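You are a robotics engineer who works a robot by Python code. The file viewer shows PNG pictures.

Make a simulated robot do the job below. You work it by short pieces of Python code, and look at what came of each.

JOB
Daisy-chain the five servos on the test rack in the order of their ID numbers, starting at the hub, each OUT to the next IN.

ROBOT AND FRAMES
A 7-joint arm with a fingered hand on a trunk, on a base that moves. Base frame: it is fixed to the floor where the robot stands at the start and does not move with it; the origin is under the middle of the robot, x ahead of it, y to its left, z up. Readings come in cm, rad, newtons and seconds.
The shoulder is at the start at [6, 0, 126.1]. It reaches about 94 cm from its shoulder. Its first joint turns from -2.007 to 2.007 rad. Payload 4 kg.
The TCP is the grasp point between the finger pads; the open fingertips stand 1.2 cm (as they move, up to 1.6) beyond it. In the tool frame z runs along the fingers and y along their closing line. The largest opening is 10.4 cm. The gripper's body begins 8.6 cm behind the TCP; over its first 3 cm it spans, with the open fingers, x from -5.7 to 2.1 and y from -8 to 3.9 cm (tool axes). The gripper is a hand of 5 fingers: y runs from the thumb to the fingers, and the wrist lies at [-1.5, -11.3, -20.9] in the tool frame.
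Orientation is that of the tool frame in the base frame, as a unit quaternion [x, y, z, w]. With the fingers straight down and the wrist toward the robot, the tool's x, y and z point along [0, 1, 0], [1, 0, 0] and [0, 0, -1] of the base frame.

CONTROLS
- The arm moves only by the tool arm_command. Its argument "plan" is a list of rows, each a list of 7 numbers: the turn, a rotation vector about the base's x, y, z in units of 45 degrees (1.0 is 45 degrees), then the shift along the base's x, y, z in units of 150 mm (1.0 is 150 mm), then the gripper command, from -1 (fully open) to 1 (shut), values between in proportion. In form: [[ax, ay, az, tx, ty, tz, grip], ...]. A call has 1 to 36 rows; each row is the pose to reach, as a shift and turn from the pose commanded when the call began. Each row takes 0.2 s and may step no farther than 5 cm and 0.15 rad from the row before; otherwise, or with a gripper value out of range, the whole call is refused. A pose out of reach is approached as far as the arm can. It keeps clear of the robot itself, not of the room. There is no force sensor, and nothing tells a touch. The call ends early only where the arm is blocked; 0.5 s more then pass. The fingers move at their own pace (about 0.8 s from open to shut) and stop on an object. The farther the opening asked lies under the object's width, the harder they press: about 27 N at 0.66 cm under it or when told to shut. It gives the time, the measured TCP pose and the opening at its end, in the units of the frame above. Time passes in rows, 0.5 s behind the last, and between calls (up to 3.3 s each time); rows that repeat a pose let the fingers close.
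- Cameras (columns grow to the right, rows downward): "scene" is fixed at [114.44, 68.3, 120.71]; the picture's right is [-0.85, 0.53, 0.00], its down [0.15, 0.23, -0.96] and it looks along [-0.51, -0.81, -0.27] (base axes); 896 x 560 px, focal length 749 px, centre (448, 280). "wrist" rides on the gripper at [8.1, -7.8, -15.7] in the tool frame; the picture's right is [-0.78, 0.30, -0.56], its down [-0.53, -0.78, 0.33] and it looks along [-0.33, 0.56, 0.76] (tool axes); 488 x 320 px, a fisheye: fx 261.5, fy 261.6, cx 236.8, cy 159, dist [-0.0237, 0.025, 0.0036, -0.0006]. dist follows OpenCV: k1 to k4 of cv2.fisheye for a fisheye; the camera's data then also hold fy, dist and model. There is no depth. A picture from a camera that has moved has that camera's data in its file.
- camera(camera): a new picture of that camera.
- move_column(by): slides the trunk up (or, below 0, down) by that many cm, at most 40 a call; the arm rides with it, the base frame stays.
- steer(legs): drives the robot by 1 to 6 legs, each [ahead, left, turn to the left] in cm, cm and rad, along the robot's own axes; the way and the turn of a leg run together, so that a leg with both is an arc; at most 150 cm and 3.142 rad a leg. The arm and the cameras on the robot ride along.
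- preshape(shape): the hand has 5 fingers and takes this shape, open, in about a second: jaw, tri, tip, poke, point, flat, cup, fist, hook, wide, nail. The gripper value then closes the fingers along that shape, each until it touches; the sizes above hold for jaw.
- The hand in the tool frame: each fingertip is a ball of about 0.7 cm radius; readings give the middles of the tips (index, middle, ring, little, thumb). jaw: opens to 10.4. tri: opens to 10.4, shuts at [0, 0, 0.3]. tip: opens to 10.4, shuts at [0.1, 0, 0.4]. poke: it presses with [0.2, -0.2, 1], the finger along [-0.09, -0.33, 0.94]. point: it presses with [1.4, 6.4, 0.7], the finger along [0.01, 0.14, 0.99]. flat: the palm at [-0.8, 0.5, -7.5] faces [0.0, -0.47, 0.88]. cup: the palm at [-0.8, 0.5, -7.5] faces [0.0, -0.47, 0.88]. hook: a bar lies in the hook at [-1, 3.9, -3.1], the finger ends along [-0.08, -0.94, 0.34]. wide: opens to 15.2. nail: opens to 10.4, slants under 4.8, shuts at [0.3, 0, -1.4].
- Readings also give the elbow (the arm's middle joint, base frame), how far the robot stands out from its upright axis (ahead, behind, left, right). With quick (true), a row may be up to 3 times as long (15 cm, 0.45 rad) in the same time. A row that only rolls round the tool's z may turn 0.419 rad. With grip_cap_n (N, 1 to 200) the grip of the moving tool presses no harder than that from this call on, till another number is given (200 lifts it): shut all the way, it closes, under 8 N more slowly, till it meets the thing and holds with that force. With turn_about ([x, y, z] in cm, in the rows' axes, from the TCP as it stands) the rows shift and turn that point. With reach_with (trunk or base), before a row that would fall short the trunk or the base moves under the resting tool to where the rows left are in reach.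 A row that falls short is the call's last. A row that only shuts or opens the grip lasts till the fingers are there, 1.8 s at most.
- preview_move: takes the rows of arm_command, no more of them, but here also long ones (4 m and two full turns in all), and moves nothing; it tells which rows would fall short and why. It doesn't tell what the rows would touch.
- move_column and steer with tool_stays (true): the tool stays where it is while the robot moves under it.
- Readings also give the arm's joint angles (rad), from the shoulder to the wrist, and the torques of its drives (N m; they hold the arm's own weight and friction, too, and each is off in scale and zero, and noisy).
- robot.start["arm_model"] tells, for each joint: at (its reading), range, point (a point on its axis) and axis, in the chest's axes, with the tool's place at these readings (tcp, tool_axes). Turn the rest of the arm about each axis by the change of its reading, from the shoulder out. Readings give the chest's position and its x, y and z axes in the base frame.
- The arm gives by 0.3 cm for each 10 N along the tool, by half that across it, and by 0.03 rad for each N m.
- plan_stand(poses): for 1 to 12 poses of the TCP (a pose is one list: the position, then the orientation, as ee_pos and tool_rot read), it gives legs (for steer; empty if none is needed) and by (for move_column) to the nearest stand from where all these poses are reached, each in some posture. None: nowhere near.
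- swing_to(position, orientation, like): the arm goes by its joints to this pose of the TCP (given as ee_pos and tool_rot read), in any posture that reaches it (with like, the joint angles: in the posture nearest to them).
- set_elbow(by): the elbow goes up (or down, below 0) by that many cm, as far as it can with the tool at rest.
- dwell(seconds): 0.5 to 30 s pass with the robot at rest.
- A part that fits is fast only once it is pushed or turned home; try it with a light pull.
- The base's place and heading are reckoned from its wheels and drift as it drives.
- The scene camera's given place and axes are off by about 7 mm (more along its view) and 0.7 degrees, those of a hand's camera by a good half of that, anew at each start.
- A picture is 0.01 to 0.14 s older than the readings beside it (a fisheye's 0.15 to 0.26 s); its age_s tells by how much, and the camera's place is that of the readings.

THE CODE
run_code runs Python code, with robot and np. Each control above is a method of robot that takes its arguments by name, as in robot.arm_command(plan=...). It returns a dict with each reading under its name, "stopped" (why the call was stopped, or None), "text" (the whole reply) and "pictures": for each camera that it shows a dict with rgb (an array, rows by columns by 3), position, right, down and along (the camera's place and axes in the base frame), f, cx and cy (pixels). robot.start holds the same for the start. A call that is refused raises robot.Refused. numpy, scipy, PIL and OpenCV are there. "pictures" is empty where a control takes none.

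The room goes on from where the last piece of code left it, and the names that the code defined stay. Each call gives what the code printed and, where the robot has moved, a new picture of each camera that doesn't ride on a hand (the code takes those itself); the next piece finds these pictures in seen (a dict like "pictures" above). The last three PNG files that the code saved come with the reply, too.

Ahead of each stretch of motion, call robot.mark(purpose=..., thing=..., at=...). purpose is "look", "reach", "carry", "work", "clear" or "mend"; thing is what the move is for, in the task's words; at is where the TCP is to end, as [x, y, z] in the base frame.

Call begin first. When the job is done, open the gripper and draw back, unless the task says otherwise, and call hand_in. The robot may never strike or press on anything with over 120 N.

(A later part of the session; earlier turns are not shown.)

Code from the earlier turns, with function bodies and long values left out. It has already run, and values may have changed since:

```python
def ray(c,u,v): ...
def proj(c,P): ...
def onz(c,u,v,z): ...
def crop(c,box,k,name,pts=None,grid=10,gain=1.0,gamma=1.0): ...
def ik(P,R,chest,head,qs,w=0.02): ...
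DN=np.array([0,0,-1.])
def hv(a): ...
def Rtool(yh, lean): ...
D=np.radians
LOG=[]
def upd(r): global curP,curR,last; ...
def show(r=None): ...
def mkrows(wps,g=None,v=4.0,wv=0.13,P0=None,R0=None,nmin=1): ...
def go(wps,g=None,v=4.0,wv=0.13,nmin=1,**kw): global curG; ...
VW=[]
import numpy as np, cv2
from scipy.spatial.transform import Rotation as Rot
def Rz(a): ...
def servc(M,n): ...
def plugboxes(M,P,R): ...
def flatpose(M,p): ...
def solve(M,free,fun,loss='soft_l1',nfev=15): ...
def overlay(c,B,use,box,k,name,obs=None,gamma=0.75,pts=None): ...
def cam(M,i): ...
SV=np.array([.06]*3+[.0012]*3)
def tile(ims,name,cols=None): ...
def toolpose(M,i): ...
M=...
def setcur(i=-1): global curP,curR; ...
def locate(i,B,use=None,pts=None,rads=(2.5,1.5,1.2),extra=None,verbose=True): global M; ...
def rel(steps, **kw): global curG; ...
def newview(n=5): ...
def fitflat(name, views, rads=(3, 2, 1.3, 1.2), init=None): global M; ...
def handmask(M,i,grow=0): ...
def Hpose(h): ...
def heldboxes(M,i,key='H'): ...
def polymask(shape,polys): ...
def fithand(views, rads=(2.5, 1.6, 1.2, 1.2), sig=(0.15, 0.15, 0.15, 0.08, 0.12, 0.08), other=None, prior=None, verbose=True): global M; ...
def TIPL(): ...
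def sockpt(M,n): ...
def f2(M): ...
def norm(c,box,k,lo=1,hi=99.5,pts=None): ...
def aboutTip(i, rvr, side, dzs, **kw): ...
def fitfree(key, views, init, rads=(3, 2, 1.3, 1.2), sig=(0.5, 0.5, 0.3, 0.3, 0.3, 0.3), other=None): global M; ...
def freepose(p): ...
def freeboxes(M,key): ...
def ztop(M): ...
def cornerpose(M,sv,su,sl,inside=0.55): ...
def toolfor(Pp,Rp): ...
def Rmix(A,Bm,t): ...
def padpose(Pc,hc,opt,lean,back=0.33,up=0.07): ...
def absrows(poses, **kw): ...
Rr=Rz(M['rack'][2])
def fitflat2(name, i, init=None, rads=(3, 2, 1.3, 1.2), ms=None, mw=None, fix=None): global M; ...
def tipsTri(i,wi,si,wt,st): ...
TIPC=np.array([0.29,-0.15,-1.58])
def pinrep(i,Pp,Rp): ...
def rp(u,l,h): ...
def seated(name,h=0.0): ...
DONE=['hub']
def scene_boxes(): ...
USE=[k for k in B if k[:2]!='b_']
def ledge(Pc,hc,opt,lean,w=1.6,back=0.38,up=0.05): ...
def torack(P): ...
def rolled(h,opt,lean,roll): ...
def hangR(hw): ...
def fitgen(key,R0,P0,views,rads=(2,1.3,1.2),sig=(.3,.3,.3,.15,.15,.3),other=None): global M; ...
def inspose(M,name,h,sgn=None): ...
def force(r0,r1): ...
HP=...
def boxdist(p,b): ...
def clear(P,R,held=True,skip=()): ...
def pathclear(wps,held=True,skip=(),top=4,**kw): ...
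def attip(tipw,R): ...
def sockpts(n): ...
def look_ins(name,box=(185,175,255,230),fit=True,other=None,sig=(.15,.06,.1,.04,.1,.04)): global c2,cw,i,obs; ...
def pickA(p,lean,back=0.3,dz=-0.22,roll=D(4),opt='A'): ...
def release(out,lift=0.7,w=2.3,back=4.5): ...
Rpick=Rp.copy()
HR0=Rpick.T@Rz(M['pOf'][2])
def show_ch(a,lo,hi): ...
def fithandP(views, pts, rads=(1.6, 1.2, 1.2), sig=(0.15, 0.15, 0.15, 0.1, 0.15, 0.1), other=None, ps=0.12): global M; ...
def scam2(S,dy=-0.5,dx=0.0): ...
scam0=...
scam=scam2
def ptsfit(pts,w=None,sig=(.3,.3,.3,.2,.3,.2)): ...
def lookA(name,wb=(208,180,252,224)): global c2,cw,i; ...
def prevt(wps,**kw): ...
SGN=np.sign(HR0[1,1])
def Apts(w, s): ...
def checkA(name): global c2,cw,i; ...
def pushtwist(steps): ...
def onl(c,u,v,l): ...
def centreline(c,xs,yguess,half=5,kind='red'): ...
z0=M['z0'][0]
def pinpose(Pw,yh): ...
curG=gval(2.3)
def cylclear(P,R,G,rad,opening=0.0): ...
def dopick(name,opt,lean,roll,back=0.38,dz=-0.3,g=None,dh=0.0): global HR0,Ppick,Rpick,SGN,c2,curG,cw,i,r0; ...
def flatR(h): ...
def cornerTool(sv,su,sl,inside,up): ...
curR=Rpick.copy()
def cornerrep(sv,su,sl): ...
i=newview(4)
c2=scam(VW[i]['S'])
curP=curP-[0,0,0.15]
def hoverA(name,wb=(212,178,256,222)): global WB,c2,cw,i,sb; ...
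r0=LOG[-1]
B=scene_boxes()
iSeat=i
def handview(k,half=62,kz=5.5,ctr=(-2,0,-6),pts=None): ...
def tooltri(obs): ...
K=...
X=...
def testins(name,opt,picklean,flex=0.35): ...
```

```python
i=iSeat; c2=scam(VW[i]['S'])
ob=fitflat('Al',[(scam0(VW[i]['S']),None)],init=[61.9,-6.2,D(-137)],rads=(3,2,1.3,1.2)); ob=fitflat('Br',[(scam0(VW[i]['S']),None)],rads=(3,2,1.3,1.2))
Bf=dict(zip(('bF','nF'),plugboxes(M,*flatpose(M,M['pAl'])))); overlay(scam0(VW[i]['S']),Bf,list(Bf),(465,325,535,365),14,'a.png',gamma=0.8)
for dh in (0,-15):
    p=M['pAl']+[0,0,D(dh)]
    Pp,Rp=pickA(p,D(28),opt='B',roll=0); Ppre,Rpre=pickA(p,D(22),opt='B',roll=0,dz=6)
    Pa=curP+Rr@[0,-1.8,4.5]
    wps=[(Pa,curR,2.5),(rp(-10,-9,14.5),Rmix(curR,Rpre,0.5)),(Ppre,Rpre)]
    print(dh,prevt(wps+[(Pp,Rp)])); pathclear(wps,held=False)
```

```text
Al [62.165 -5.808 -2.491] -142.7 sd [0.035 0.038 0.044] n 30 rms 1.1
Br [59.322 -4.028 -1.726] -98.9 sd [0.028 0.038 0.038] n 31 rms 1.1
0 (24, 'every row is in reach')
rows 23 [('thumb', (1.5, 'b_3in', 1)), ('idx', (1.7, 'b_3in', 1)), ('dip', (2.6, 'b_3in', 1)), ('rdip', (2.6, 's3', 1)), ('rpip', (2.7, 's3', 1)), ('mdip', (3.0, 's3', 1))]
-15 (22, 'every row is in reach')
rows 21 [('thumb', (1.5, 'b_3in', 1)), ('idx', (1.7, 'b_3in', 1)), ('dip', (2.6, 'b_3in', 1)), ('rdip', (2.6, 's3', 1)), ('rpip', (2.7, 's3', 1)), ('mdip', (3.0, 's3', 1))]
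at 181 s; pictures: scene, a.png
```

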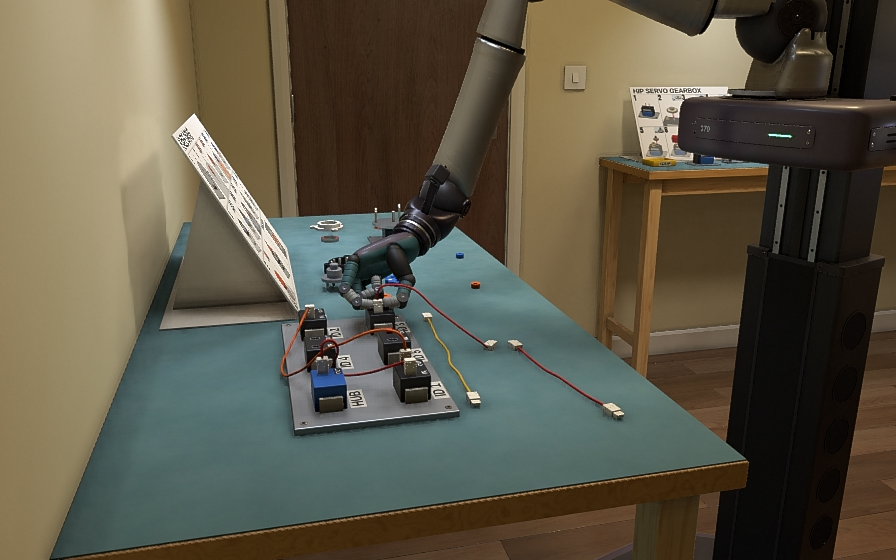

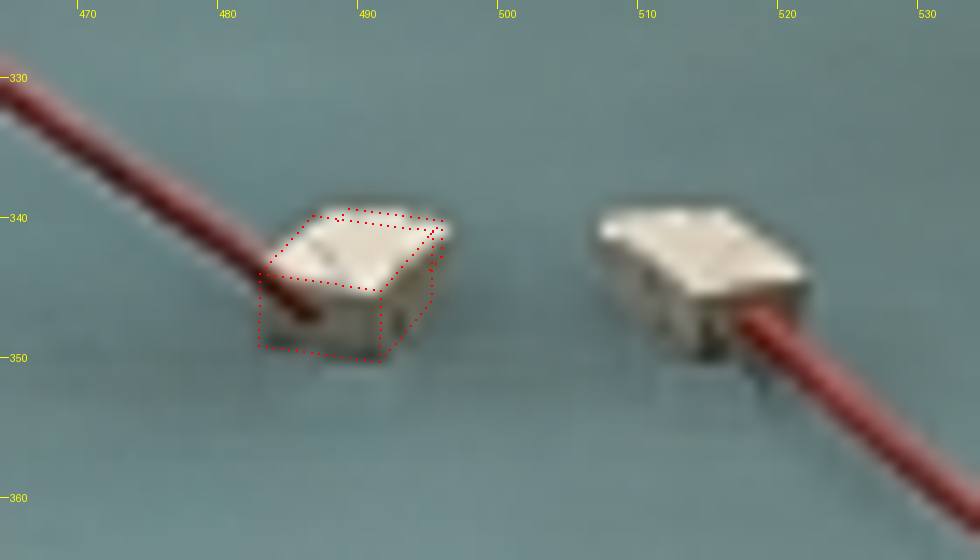

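```python
robot.mark(purpose='clear',thing='red plug seated in IN of servo ID 3',at=[float(x) for x in Pa])
r=release(Rr@[0,-0.45,0.9],lift=0.75,back=3.5)
p=M['pAl']+[0,0,D(-14)]
Pp,Rp=pickA(p,D(28),opt='B',roll=0); Ppre,Rpre=pickA(p,D(24),opt='B',roll=0,dz=6.5)
robot.mark(purpose='reach',thing='other plug of the red cable from servo ID 3',at=[float(x) for x in Pp])
r=go([(rp(-10,-8,14.0),Rmix(curR,Rpre,0.55)),(Ppre,Rpre)],wv=0.14)
i=newview(2); i=newview(5)
fitflat2('Al',i)
cw=cam(M,i); c2=scam(VW[i]['S']); crop(cw,(0,0,488,320),2,'b.png',gamma=0.85,grid=0)
Bs={n:seated(n) for n in DONE}
tile([overlay(c2,Bs,list(Bs),(360,288,395,323),16,None,gamma=0.7),crop(c2,(360,288,395,323),16,None,gamma=0.7)],'a.png')
```

```text
t 182.3 stopped None pos [72.3, -17.91, 91.9] rot [0.755, 0.511, 0.351, -0.215] w 2.41 tips [0.17, 1.84, -1.42] [0.37, -1.98, -1.48]
  q [0.606, 1.271, -0.073, 1.482, -1.244, -0.93, 1.511] tau [-0.25, -20.64, 0.32, -3.97, 0.32, -1.15, -0.03] elbow [45.46, -18.98, 136.37] chest [12.25, 0.01, 126.26]
t 186.5 stopped None pos [61.98, -5.41, 90.69] rot [-0.199, 0.957, -0.041, -0.206] w 2.41 tips [0.17, 1.84, -1.42] [0.37, -1.98, -1.48]
  q [0.035, 1.375, -0.344, 1.016, -2.519, -1.562, 0.803] tau [-0.13, -21.77, -1.69, -4.57, 0.31, -0.99, -0.04] elbow [52.15, -1.13, 133.46] chest [12.19, 0.05, 126.39]
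  rows 18 err [-0.05  0.29 -0.03] [0.08 0.31 0.19]
Al [62.192 -5.733 -2.555] -146.4 n 94 rms 0.67 corr [ 0.172  0.042 -0.107]
at 186 s; pictures: scene, f.png, b.png, a.png
```

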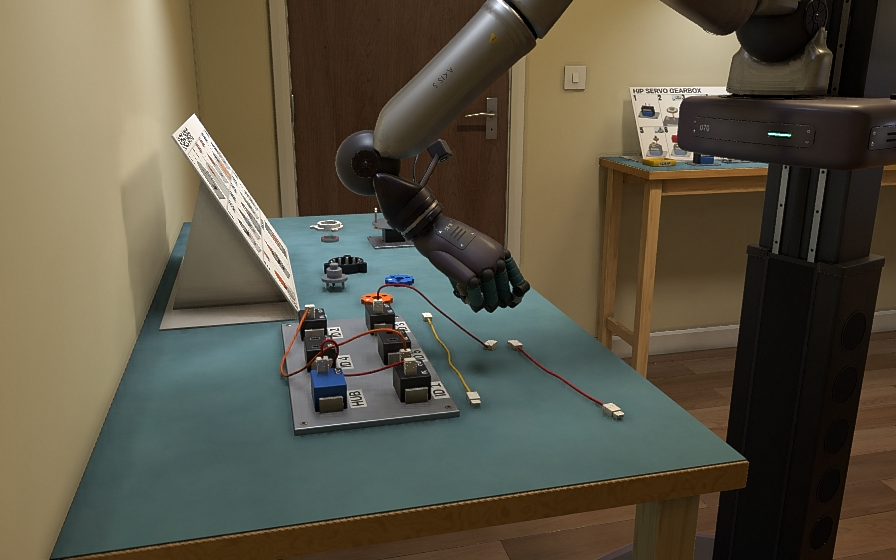

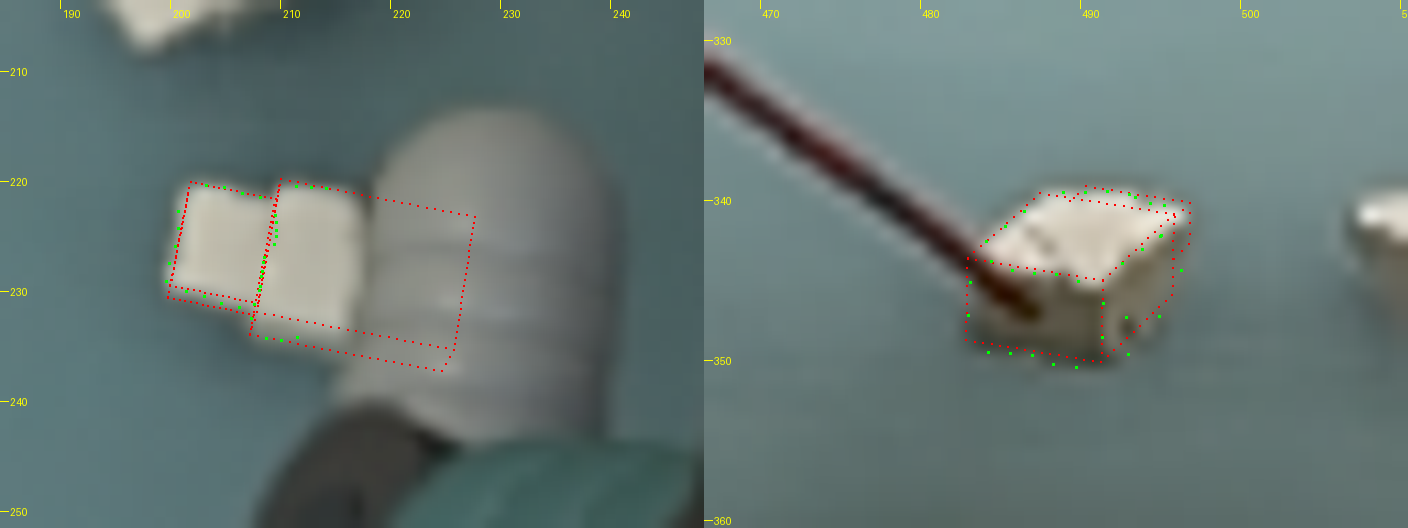

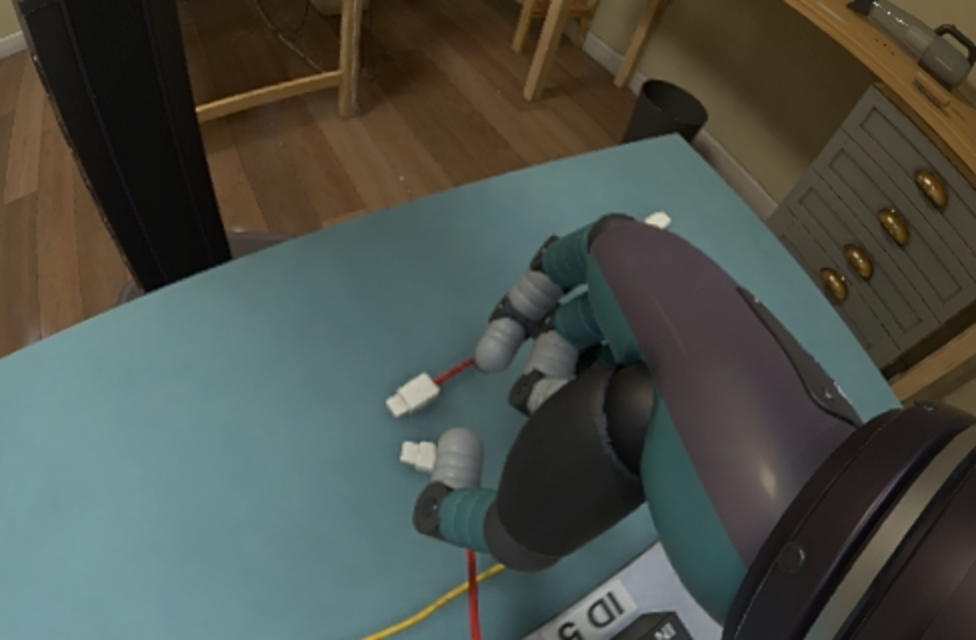

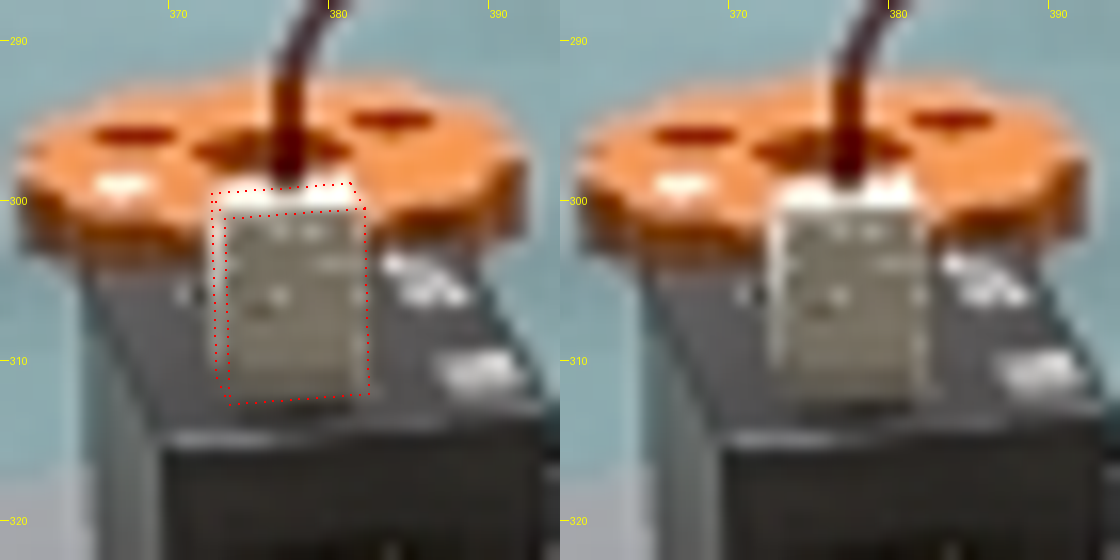

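```python
setcur(i)
p=M['pAl']+[0,0,D(-9)]; p[:2]+=-0.33*hv(M['pAl'][2])[:2]+0.33*hv(p[2])[:2]
Pp,Rp=pickA(p,D(28),opt='B',roll=0,back=0.33,dz=0.55)
print(prevt([(Pp+[0,0,2.3],Rp,1.3),(Pp,Rp,0.8)]))
r=go([(Pp+0.35*hv(p[2])+[0,0,2.6],Rp,1.4),(Pp,Rp,0.8)])
i=newview(2); i=newview(5); pOld=M['pAl'].copy()
fitflat2('Al',i,ms=False,rads=(4,3,2,1.3)); pinrep(i,*flatpose(M,M['pAl']))
cw=cam(M,i); c2=scam(VW[i]['S']); tile([crop(cw,(160,130,310,260),5,None,gamma=0.85),crop(c2,(420,270,560,370),6,None,gamma=0.7)],'b.png')
```

```text
(6, 'every row is in reach')
t 188.0 stopped None pos [61.81, -5.72, 84.73] rot [-0.205, 0.948, -0.053, -0.237] w 2.41 tips [0.17, 1.84, -1.42] [0.37, -1.98, -1.48]
  q [0.04, 1.562, -0.358, 0.829, -2.515, -1.593, 0.859] tau [-0.4, -22.54, -1.43, -4.03, 0.22, -0.93, -0.05] elbow [52.74, -1.3, 126.65] chest [12.21, 0.05, 126.4]
  rows 6 err [-0.15 -0.1  -0.07] [-0.22  0.02 -0.17]
Al [62.217 -5.583 -2.504] -143.4 n 102 rms 0.83 corr [ 0.125 -0.002  0.01 ]
pinch in plug frame [-0.175  0.051  0.856] y axis [-0.211 -0.977 -0.003]
at 188 s; pictures: scene, f.png, b.png
```

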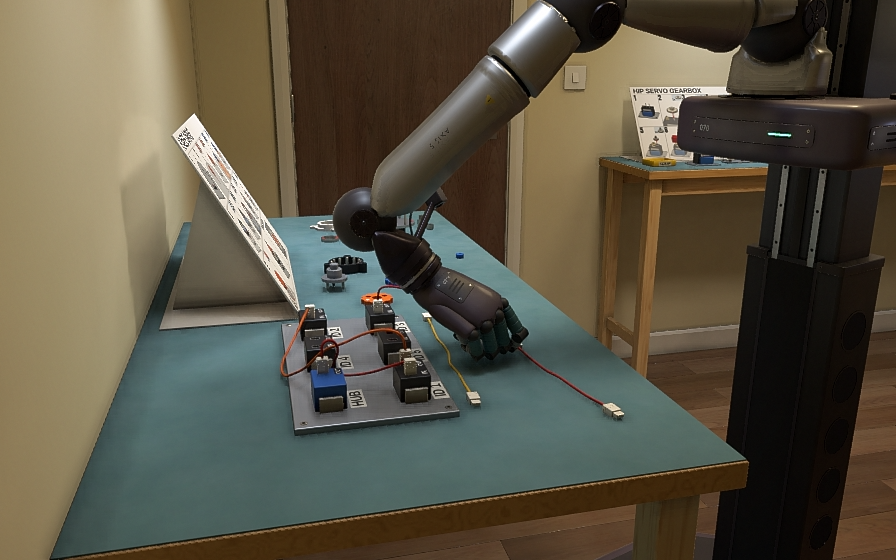

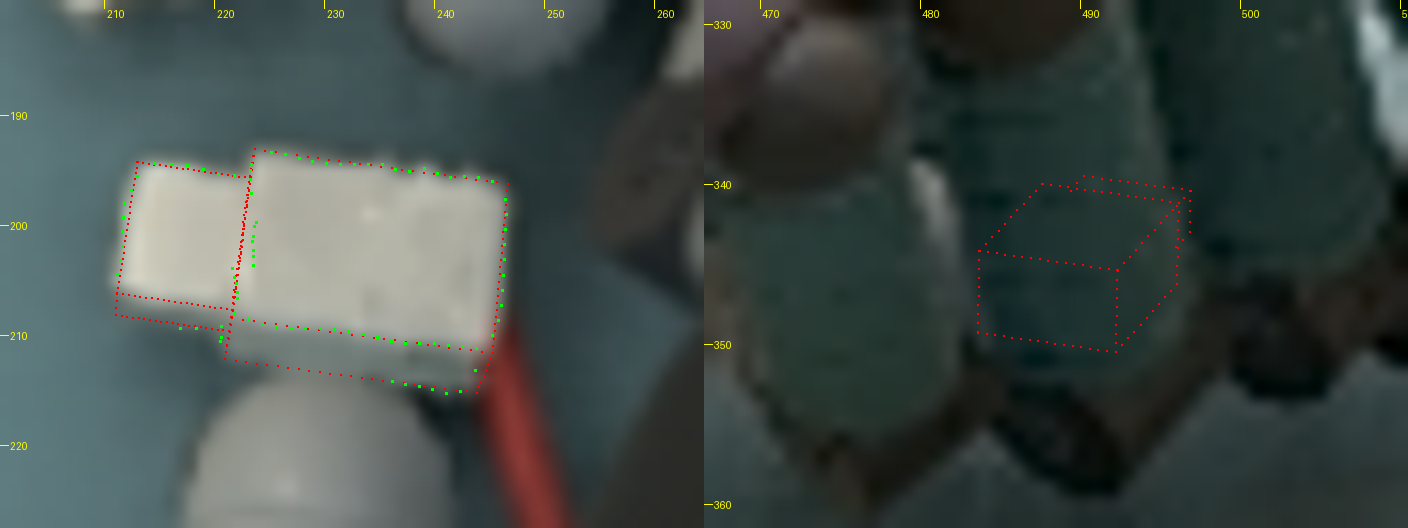

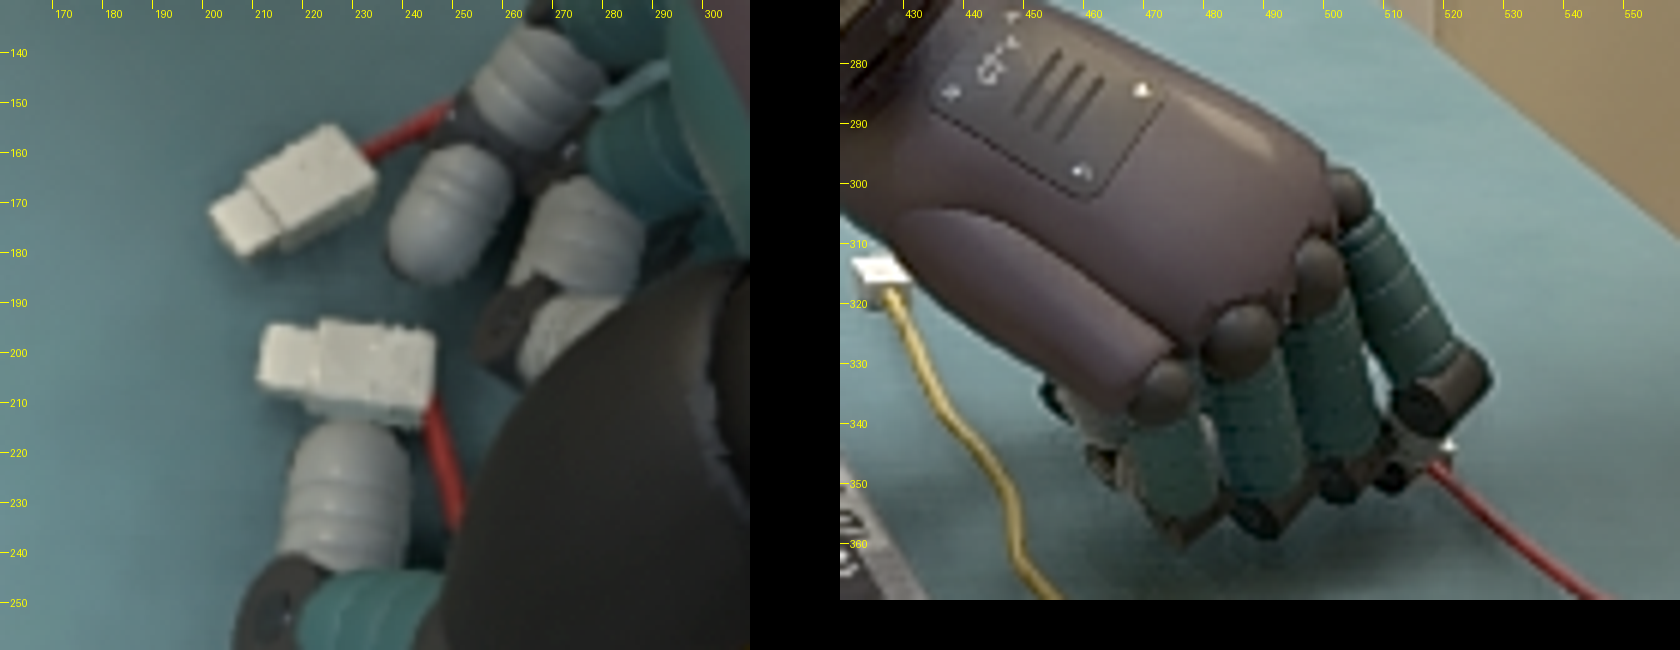

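```python
def finishpick(name,opt,lean,roll,back=0.35,dz=-0.25,dh=0.0):
    global Rpick,HR0,r0,i,cw,c2,curG,Ppick,SGN
    setcur(i); p=M['p'+name]+[0,0,dh]; p[:2]+=-back*hv(M['p'+name][2])[:2]+back*hv(p[2])[:2]
    Pp,Rp=pickA(p,lean,back=back,dz=dz,roll=roll,opt=opt); r0=LOG[-1]
    rows=mkrows([(np.r_[Pp[:2],curP[2]-0.15],Rp,1.0),(Pp,Rp,0.4)],nmin=3)
    rows+=[rows[-1][:6]+[1.0]]
    r=robot.arm_command(plan=rows,grip_cap_n=24); curG=1.0; upd(r); show()
    r=rel([([0,0,0],None,1.0)]*2,grip_cap_n=26); print('err',curP-Pp,force(r0,LOG[-1]))
    Rpick=Rp; Ppick=Pp; HR0=Rp.T@Rz(p[2]); M['H']=np.r_[TIPC+[0,-0.12,0]+HR0@[back+0.1,0,-0.5],0,0,0]; SGN=np.sign(HR0[1,1])
    i=newview(2); i=newview(4); cw=cam(M,i); c2=scam(VW[i]['S']); Bh=heldboxes(M,i)
    overlay(cw,Bh,list(Bh),(200,165,270,225),10,'a.png',gamma=0.8)
finishpick('Al','B',D(28),0.0,back=0.33,dh=D(-7))
```

```text
t 189.7 stopped None pos [62.0, -5.54, 84.28] rot [-0.25, 0.938, -0.061, -0.233] w 1.41 tips [0.4, 1.16, -1.36] [0.43, -1.54, -1.49]
  q [0.003, 1.564, -0.391, 0.813, -2.525, -1.621, 0.801] tau [-1.13, -18.5, -1.72, -3.11, 0.24, 0.33, -0.26] elbow [52.88, -0.03, 125.61] chest [12.22, 0.14, 125.39]
t 190.7 stopped None pos [62.01, -5.5, 84.33] rot [-0.25, 0.938, -0.06, -0.233] w 0.61 tips [0.41, 0.83, -1.43] [0.52, -1.44, -1.48]
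  q [0.003, 1.566, -0.389, 0.812, -2.525, -1.625, 0.799] tau [-0.16, -18.43, -1.18, -3.07, 0.18, 0.26, -0.26] elbow [53.19, -0.16, 125.73] chest [12.22, 0.15, 125.4]
err [ 0.025 -0.005  0.327] (array([0.738, 0.45 , 8.594]), np.float64(9.170613580327181))
at 191 s; pictures: scene, a.png
```

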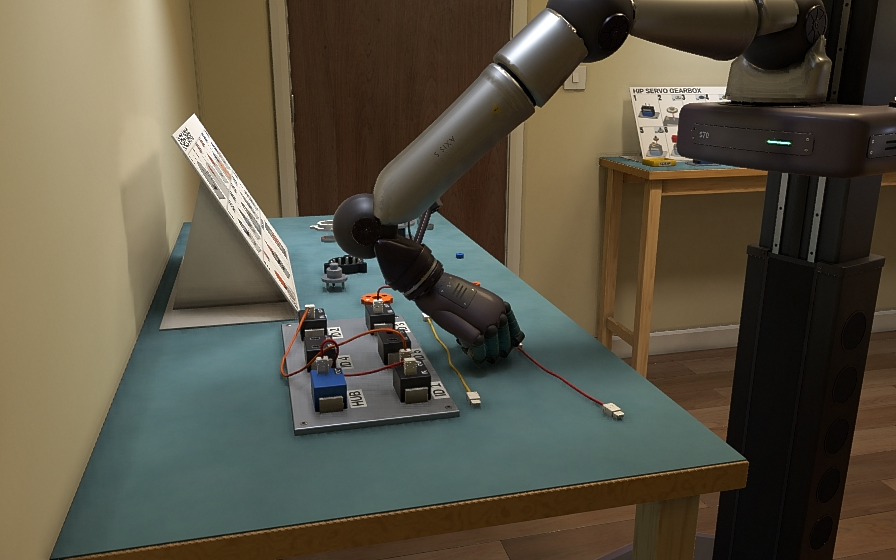

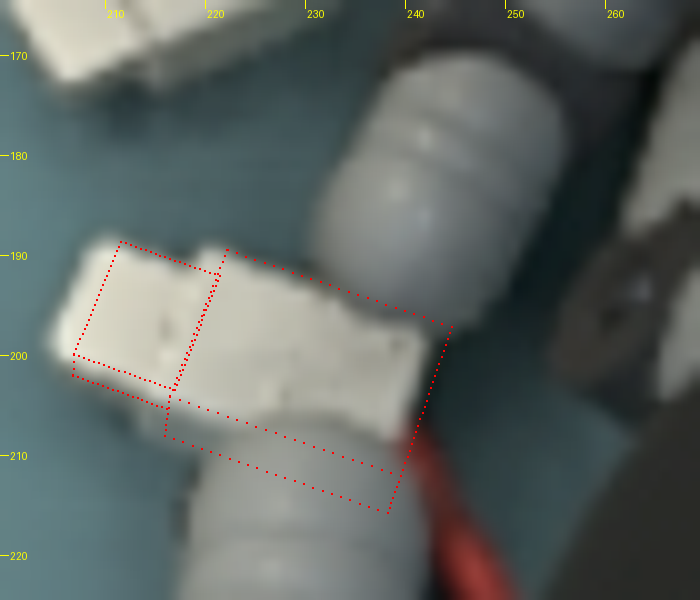

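```python
M['H']=np.r_[TIPC+[0,-0.12,0]+HR0@[0.58,0,-0.5],0,0,0]
obs=fithand([(i,'w',handmask(M,i,0)|polymask((320,488),[[(238,204),(250,204),(255,230),(240,230)]]))],rads=(2.5,1.6,1.2),sig=(.15,.08,.06,.06,.04,.08))
p_,r_=Hpose(M['H']); print('pinch',r_.T@(TIPC-p_))
def cornerTool(sv,su,sl,inside,up,extra=0.0):
    Pc,hc=cornerpose(M,sv,su,sl,inside); P,R=toolfor(Pc+[0,0,up],Rz(hc)@Rot.from_rotvec([0,-extra,0]).as_matrix()); return P,R
def atplug(Pw,R): return np.array(Pw)-R@Hpose(M['H'])[0]
curP=Ppick.copy(); curR=Rpick.copy()
Pc1,Rc1=cornerTool('2',-1,-1,0.68,0.75,extra=D(10))
print('lean',np.degrees(np.arccos(-Rc1[2,2])))
yh0=np.arctan2(curR[1,1],curR[0,1]); yh1=M['rack'][2]-D(45); print(np.degrees([yh0,yh1]))
def Ry(t,lean): return Rtool(yh0+(yh1-yh0)*t,D(lean))
wps=[(curP+[0,0,2.2],curR,0.9),(atplug(rp(-13.5,-2,7.0),Ry(.15,26)),Ry(.15,26),3),(atplug(rp(-7,-1.0,10.0),Ry(.42,26)),Ry(.42,26)),(atplug(rp(0,-3.5,10.0),Ry(.68,28)),Ry(.68,28)),(atplug(rp(3,-10.5,8.0),Ry(.92,35)),Ry(.92,35)),(Pc1+[0,0,1.0],Rc1,2.0),(Pc1,Rc1,1.0)]
pathclear(wps,top=6,wv=0.14); t=prevt(wps,wv=0.14); print(t)
P2,R2=cornerTool('2',-1,-1,0.68,-0.6,extra=D(10)); print([(k,round(float(v[0]),1),v[1]) for k,v in sorted(clear(P2,R2,held=False).items(),key=lambda kv:kv[1][0])[:7]])
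```

```text
H [ 0.607 -0.366 -0.918] [0.5 2.3 0.6] sd [0.028 0.037 0.073] [1.3 2.1 1.2] n 58 rms 0.65 tip [ 1.981 -0.358 -0.257]
pinch [-0.571 -0.213  0.462]
lean 35.70503096513321
[119.554 -62.869]
rows 27 [('plug', (0.2, 'table', 1)), ('idx', (0.4, 'table', 1)), ('dip', (0.4, 'table', 1)), ('thumb', (0.4, 'table', 1)), ('nose', (0.5, 'table', 1)), ('rpip', (0.7, 'table', 1)), ('lpip', (0.8, 'table', 1)), ('rdip', (1.1, 'table', 1))]
(27, 'would fall short: row 26 (row 26: joint 4 at its end (1 is at the shoulder); short by 1.2 cm and 4.712 rad; another posture of the arm reaches the last pose; with reach_with the robot looks for a place from which the rows are in reach)')
[('thumb', -0.2, 's2'), ('idx', 0.1, 's2'), ('dip', 1.1, 's2'), ('mdip', 1.3, 's2'), ('tmp', 1.7, 'b_3in'), ('tip', 1.9, 's3'), ('rpip', 2.5, 'plate')]
at 191 s; pictures: scene
```

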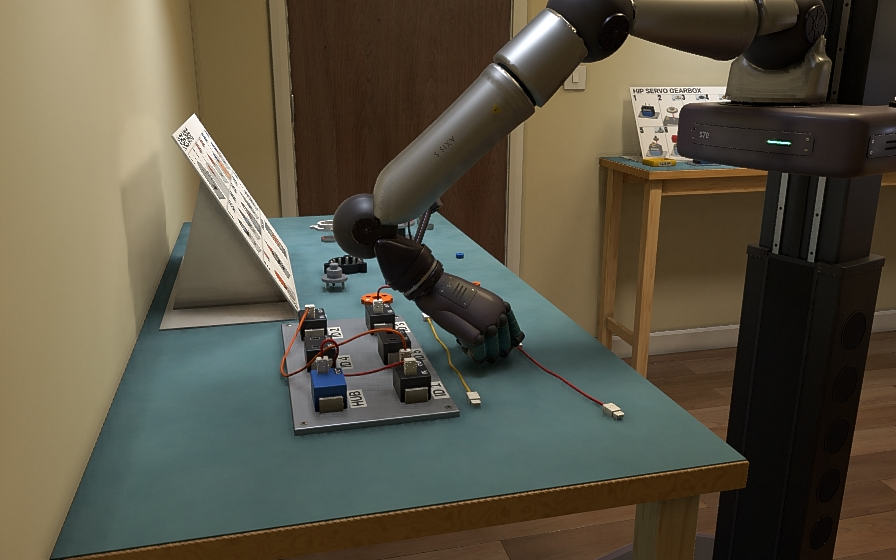

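```python
if 'mkrows0' not in globals(): mkrows0=mkrows
def mkrows(wps,g=None,v=4.0,wv=0.13,P0=None,R0=None,nmin=1):
    rows=mkrows0(wps,g,v,wv,P0,R0,nmin); pv=np.zeros(3)
    for r_ in rows:
        a=np.array(r_[:3]); n=np.linalg.norm(a)
        if n>1e-6:
            b=a*(n-8)/n
            if np.linalg.norm(b-pv)<np.linalg.norm(a-pv): a=b
        r_[:3]=[float(x) for x in a]; pv=a
    return rows
t=prevt(wps,wv=0.14); print(t)
q=np.array(last['joint angles']); ch=np.array(last['chest position'])
for w in wps:
    q,e=ik(w[0],w[1],ch,0,q); print(q.round(2),round(e,2))
```

```text
(27, 'every row is in reach')
[-0.    1.52 -0.4   0.86 -2.53 -1.63  0.8 ] 0.0
[ 0.14  1.42 -0.37  0.87 -2.32 -1.61  1.08] 0.0
[ 0.24  1.28 -0.34  1.09 -1.94 -1.27  1.5 ] 0.0
[ 0.25  1.19 -0.31  1.33 -1.49 -0.8   1.73] 0.0
[ 0.14  1.23 -0.44  1.5  -0.66 -0.58  1.69] 0.0
[ 0.01  1.32 -0.54  1.5  -0.28 -0.5   1.69] 0.0
[ 0.01  1.35 -0.54  1.49 -0.26 -0.51  1.69] 0.0
at 191 s; pictures: scene
```

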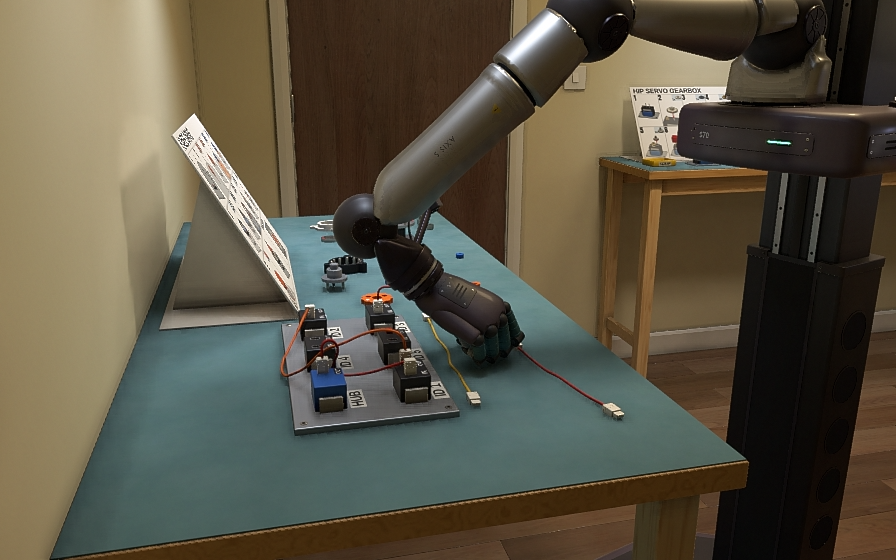

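```python
Pc1,Rc1=cornerTool('2',-1,-1,0.68,0.75,extra=D(12))
wps=wps[:-2]+[(Pc1+[0,0,1.0],Rc1,2.0),(Pc1,Rc1,1.0)]
robot.mark(purpose='carry',thing='other plug of the red cable to servo ID 2, by its corner to seat it in the fingers',at=[float(x) for x in Pc1])
r=go(wps,wv=0.14)
i=newview(2); i=newview(6); ob=locate(i,B,USE); cw=cam(M,i); c2=scam(VW[i]['S']); Bh=heldboxes(M,i)
a=proj(c2,Bh['bH'][0])[0]; sb=(int(a[0]-22),int(a[1]-18),int(a[0]+22),int(a[1]+22))
tile([overlay(cw,{**B,**Bh},['s2','bH','nH'],(190,170,260,235),10,None,gamma=0.8),overlay(c2,Bh,list(Bh),sb,16,None,gamma=0.7)],'a.png')
tile([crop(cw,(100,80,380,320),2.6,None,gamma=0.8,grid=20),crop(c2,(270,240,450,370),4.8,None,gamma=0.7,grid=20)],'b.png')
```

```text
t 196.6 stopped None pos [78.65, -22.44, 88.65] rot [0.92, 0.226, 0.313, -0.069] w 0.22 tips [0.51, 0.82, -1.17] [0.21, -1.39, -1.42]
  q [0.115, 1.302, -0.396, 1.499, -0.188, -0.525, 1.471] tau [-0.64, -20.63, -3.67, -3.22, 0.3, -0.96, -0.08] elbow [51.36, -3.89, 134.5] chest [12.26, 0.1, 125.39]
  rows 27 err [-0.21 -0.15 -0.03] [-0.19  0.26  0.04]
view 139 n 229 rms 1.46 corr [-0.137 -0.331  0.444 -0.023 -0.001 -0.012] tool [ 78.918 -22.467  88.318]
at 197 s; pictures: scene, a.png, b.png
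```

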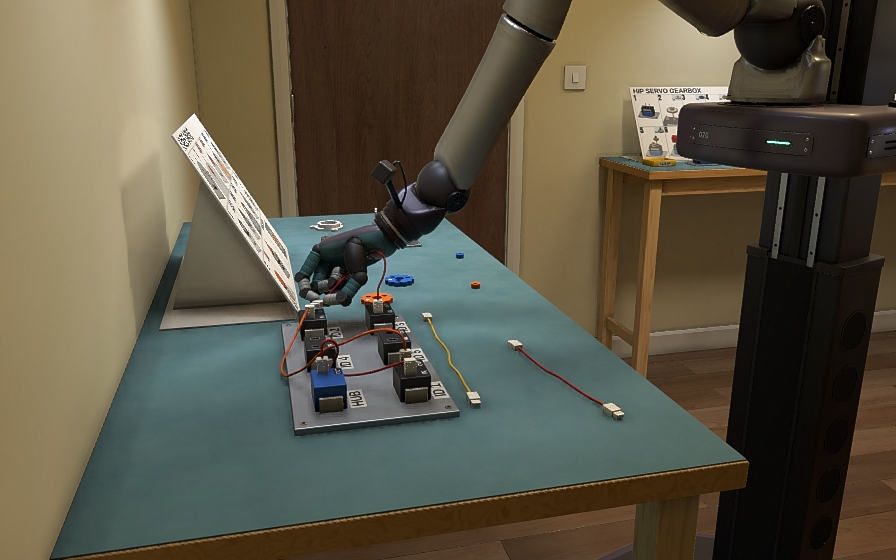

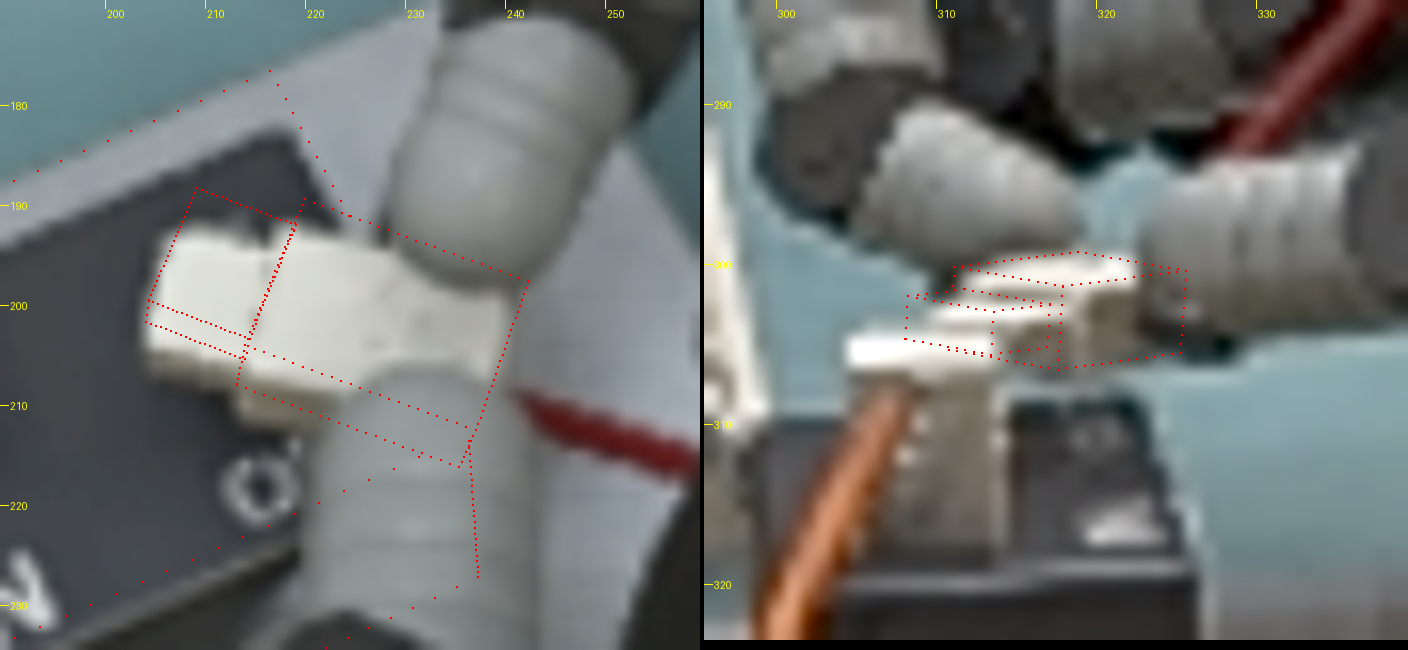

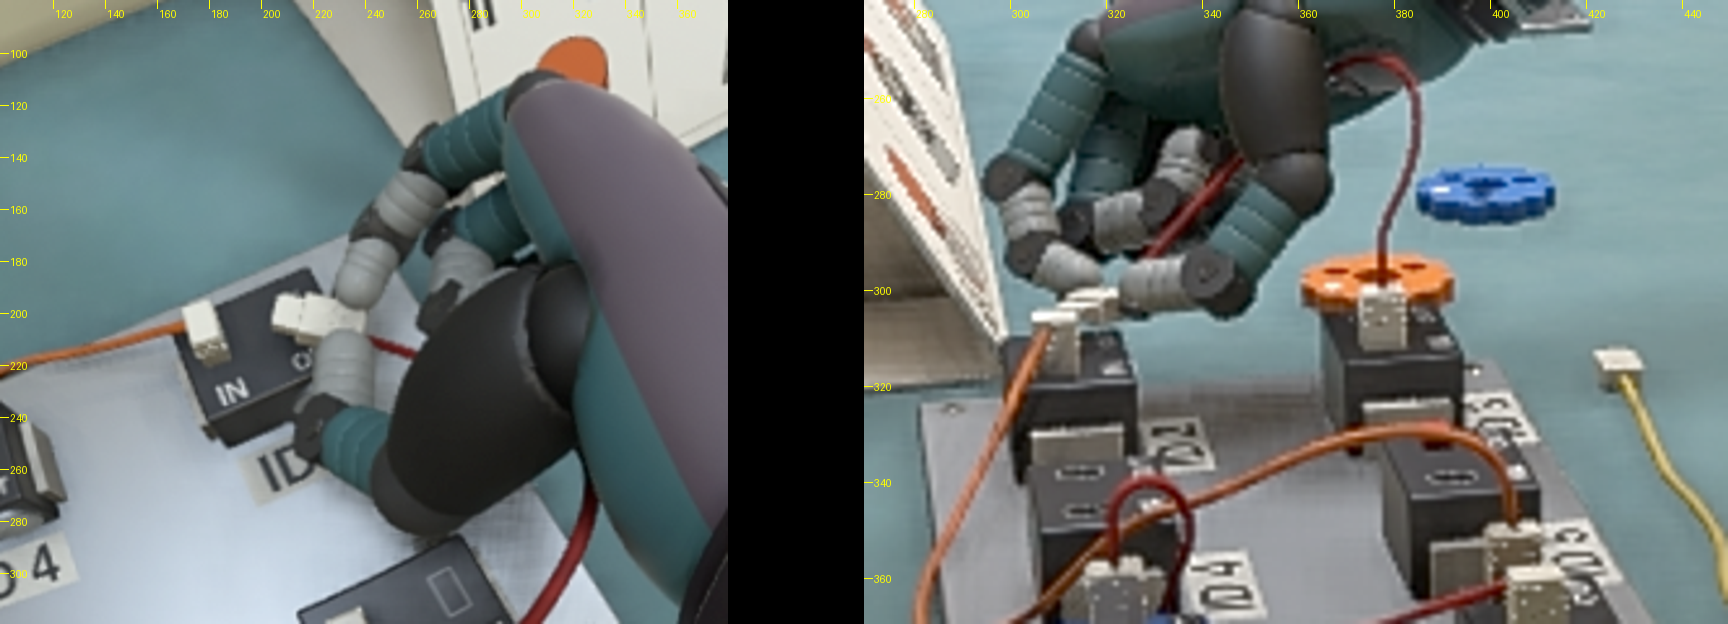

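```python
M['v%d'%i]=np.zeros(6); cw=cam(M,i)
im0=overlay(cw,B,list(B),(40,130,300,320),3.2,None,gamma=0.8)
ob=locate(i,B,USE,rads=(2.0,1.5,1.2)); cw=cam(M,i)
im1=overlay(cw,B,list(B),(40,130,300,320),3.2,None,gamma=0.8,obs=ob)
tile([im0,im1],'a.png'); print(USE)
```

```text
view 139 n 226 rms 0.93 corr [-0.047  0.021  0.116 -0.002  0.    -0.007] tool [ 78.759 -22.446  88.537]
['plate', 'shub', 'khub1', 'khub-1', 's4', 'k41', 'k4-1', 's2', 'k21', 'k2-1', 's1', 'k11', 'k1-1', 's5', 'k51', 'k5-1', 's3', 'k31', 'k3-1']
at 197 s; pictures: a.png
```

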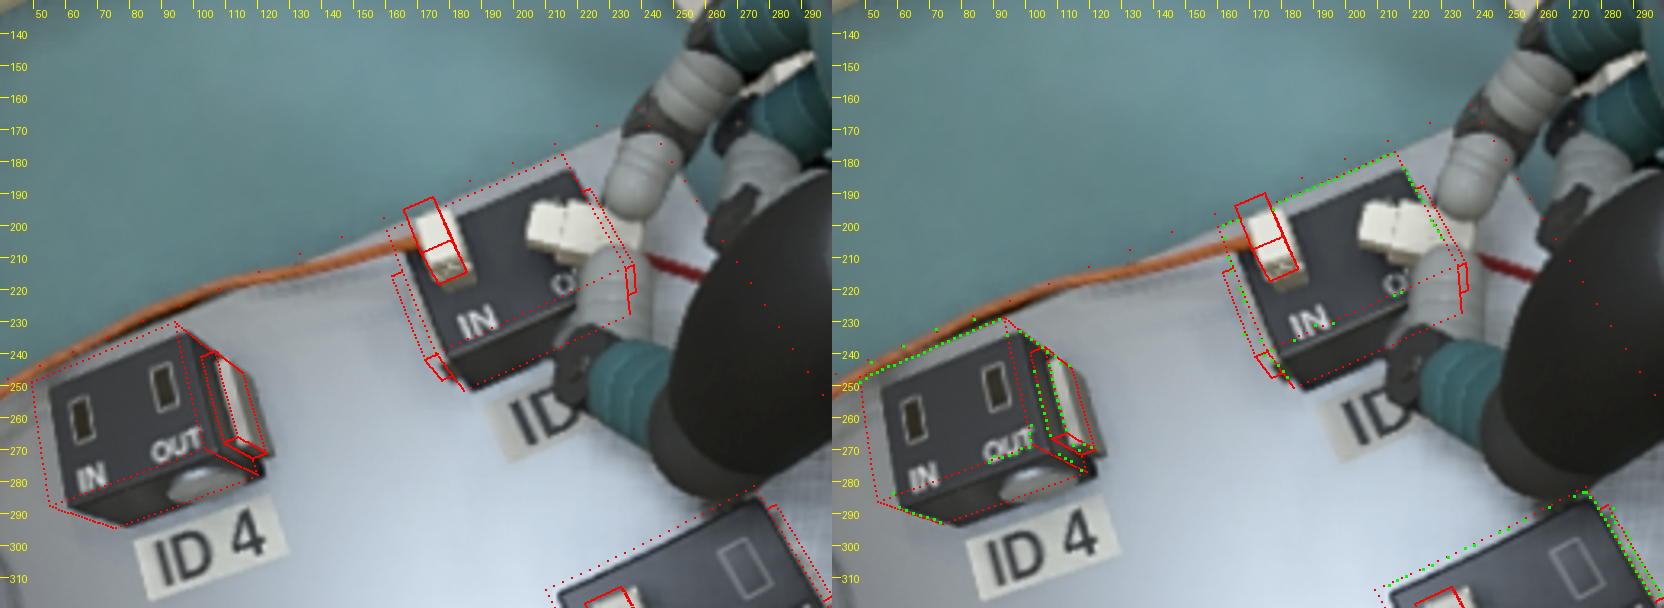

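```python
def svc(sv,su,sl):
    u,l=servc(M,sv); return rp(u+su*M['serv'][0]/2,l+sl*M['serv'][1]/2,ztop(M)-z0)
def pinview(i,pts):
    global M
    k='v%d'%i
    def f(M): return np.r_[((proj(cam(M,i),[p for p,_ in pts])-np.array([x for _,x in pts]))/0.4).ravel(),M[k]/(SV*3)]
    M,s,sd=solve(M,[k],f); print('res',(s.fun[:-6]*.4).round(1))
pinview(i,[(svc('2',1,-1),(217.5,182)),(svc('2',-1,1),(179.7,240.3)),(svc('4',1,1),(54.5,252)),(svc('4',1,-1),(95,234)),(svc('3',1,-1),(275.5,285.3)),(svc('3',1,1),(213.5,314))])
SVold=SV.copy(); SV=SV*2
ob=locate(i,B,USE,rads=(1.6,1.2)); cw=cam(M,i); SV=SVold
print('fit - reading',Rr.T@(toolpose(M,i)[0]-curP),np.degrees(Rot.from_matrix(toolpose(M,i)[1]@curR.T).as_rotvec()))
im1=overlay(cw,B,list(B),(40,130,300,320),3.2,None,gamma=0.8,obs=ob)
im2=overlay(scam0(VW[i]['S']),B,list(B),(275,285,465,440),4,None,gamma=0.8)
tile([im1,im2],'a.png')
```

```text
res [-0.  -0.  -0.5  2.5 -0.1 -0.   3.7 -0.6  0.6 -2.3 -0.4  0.6]
view 139 n 374 rms 0.69 corr [-0.105 -0.465 -0.289 -0.009 -0.005 -0.005] tool [ 78.894 -22.371  89.106]
fit - reading [0.211 0.141 0.456] [0.324 0.289 0.435]
at 197 s; pictures: a.png
```

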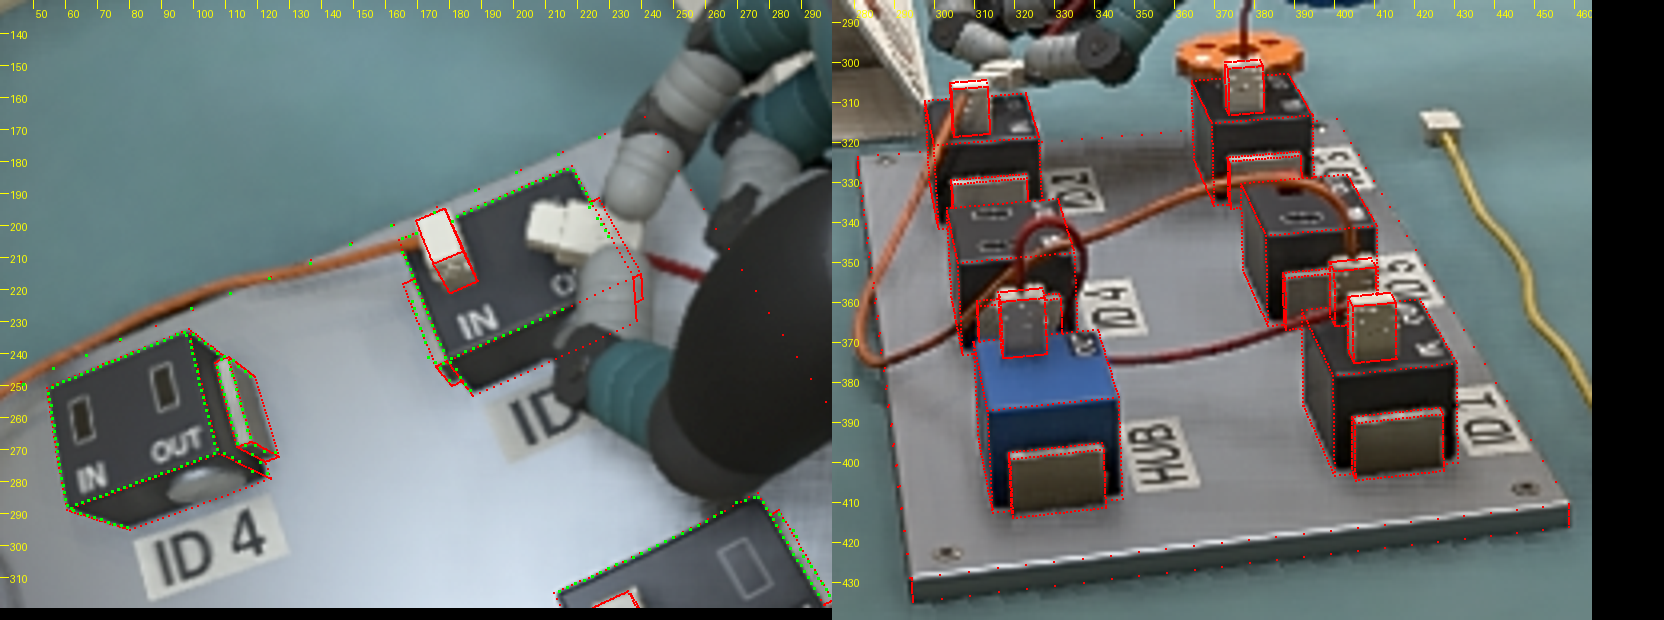

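```python
import inspect
print(i,curP,M['H'])
cw=cam(M,i); c2=scam(VW[i]['S']); Bh=heldboxes(M,i)
tile([overlay(cw,{**B,**Bh},list(Bh)+['s2','s4'],(185,165,265,230),10,None,gamma=0.8),crop(cw,(185,165,265,230),10,None,gamma=0.8,grid=5)],'a.png')
tile([overlay(c2,{**B,**Bh},list(Bh)+['s2'],(295,280,345,325),15,None,gamma=0.8),crop(c2,(295,280,345,325),15,None,gamma=0.8,grid=5)],'b.png')
tile([crop(cw,(0,0,488,320),2,None,grid=50),crop(c2,(200,180,520,400),3,None,grid=50)],'c.png')
```

```text
139 [ 78.65 -22.44  88.65] [ 0.607 -0.366 -0.918  0.009  0.04   0.011]
at 197 s; pictures: a.png, b.png, c.png
```

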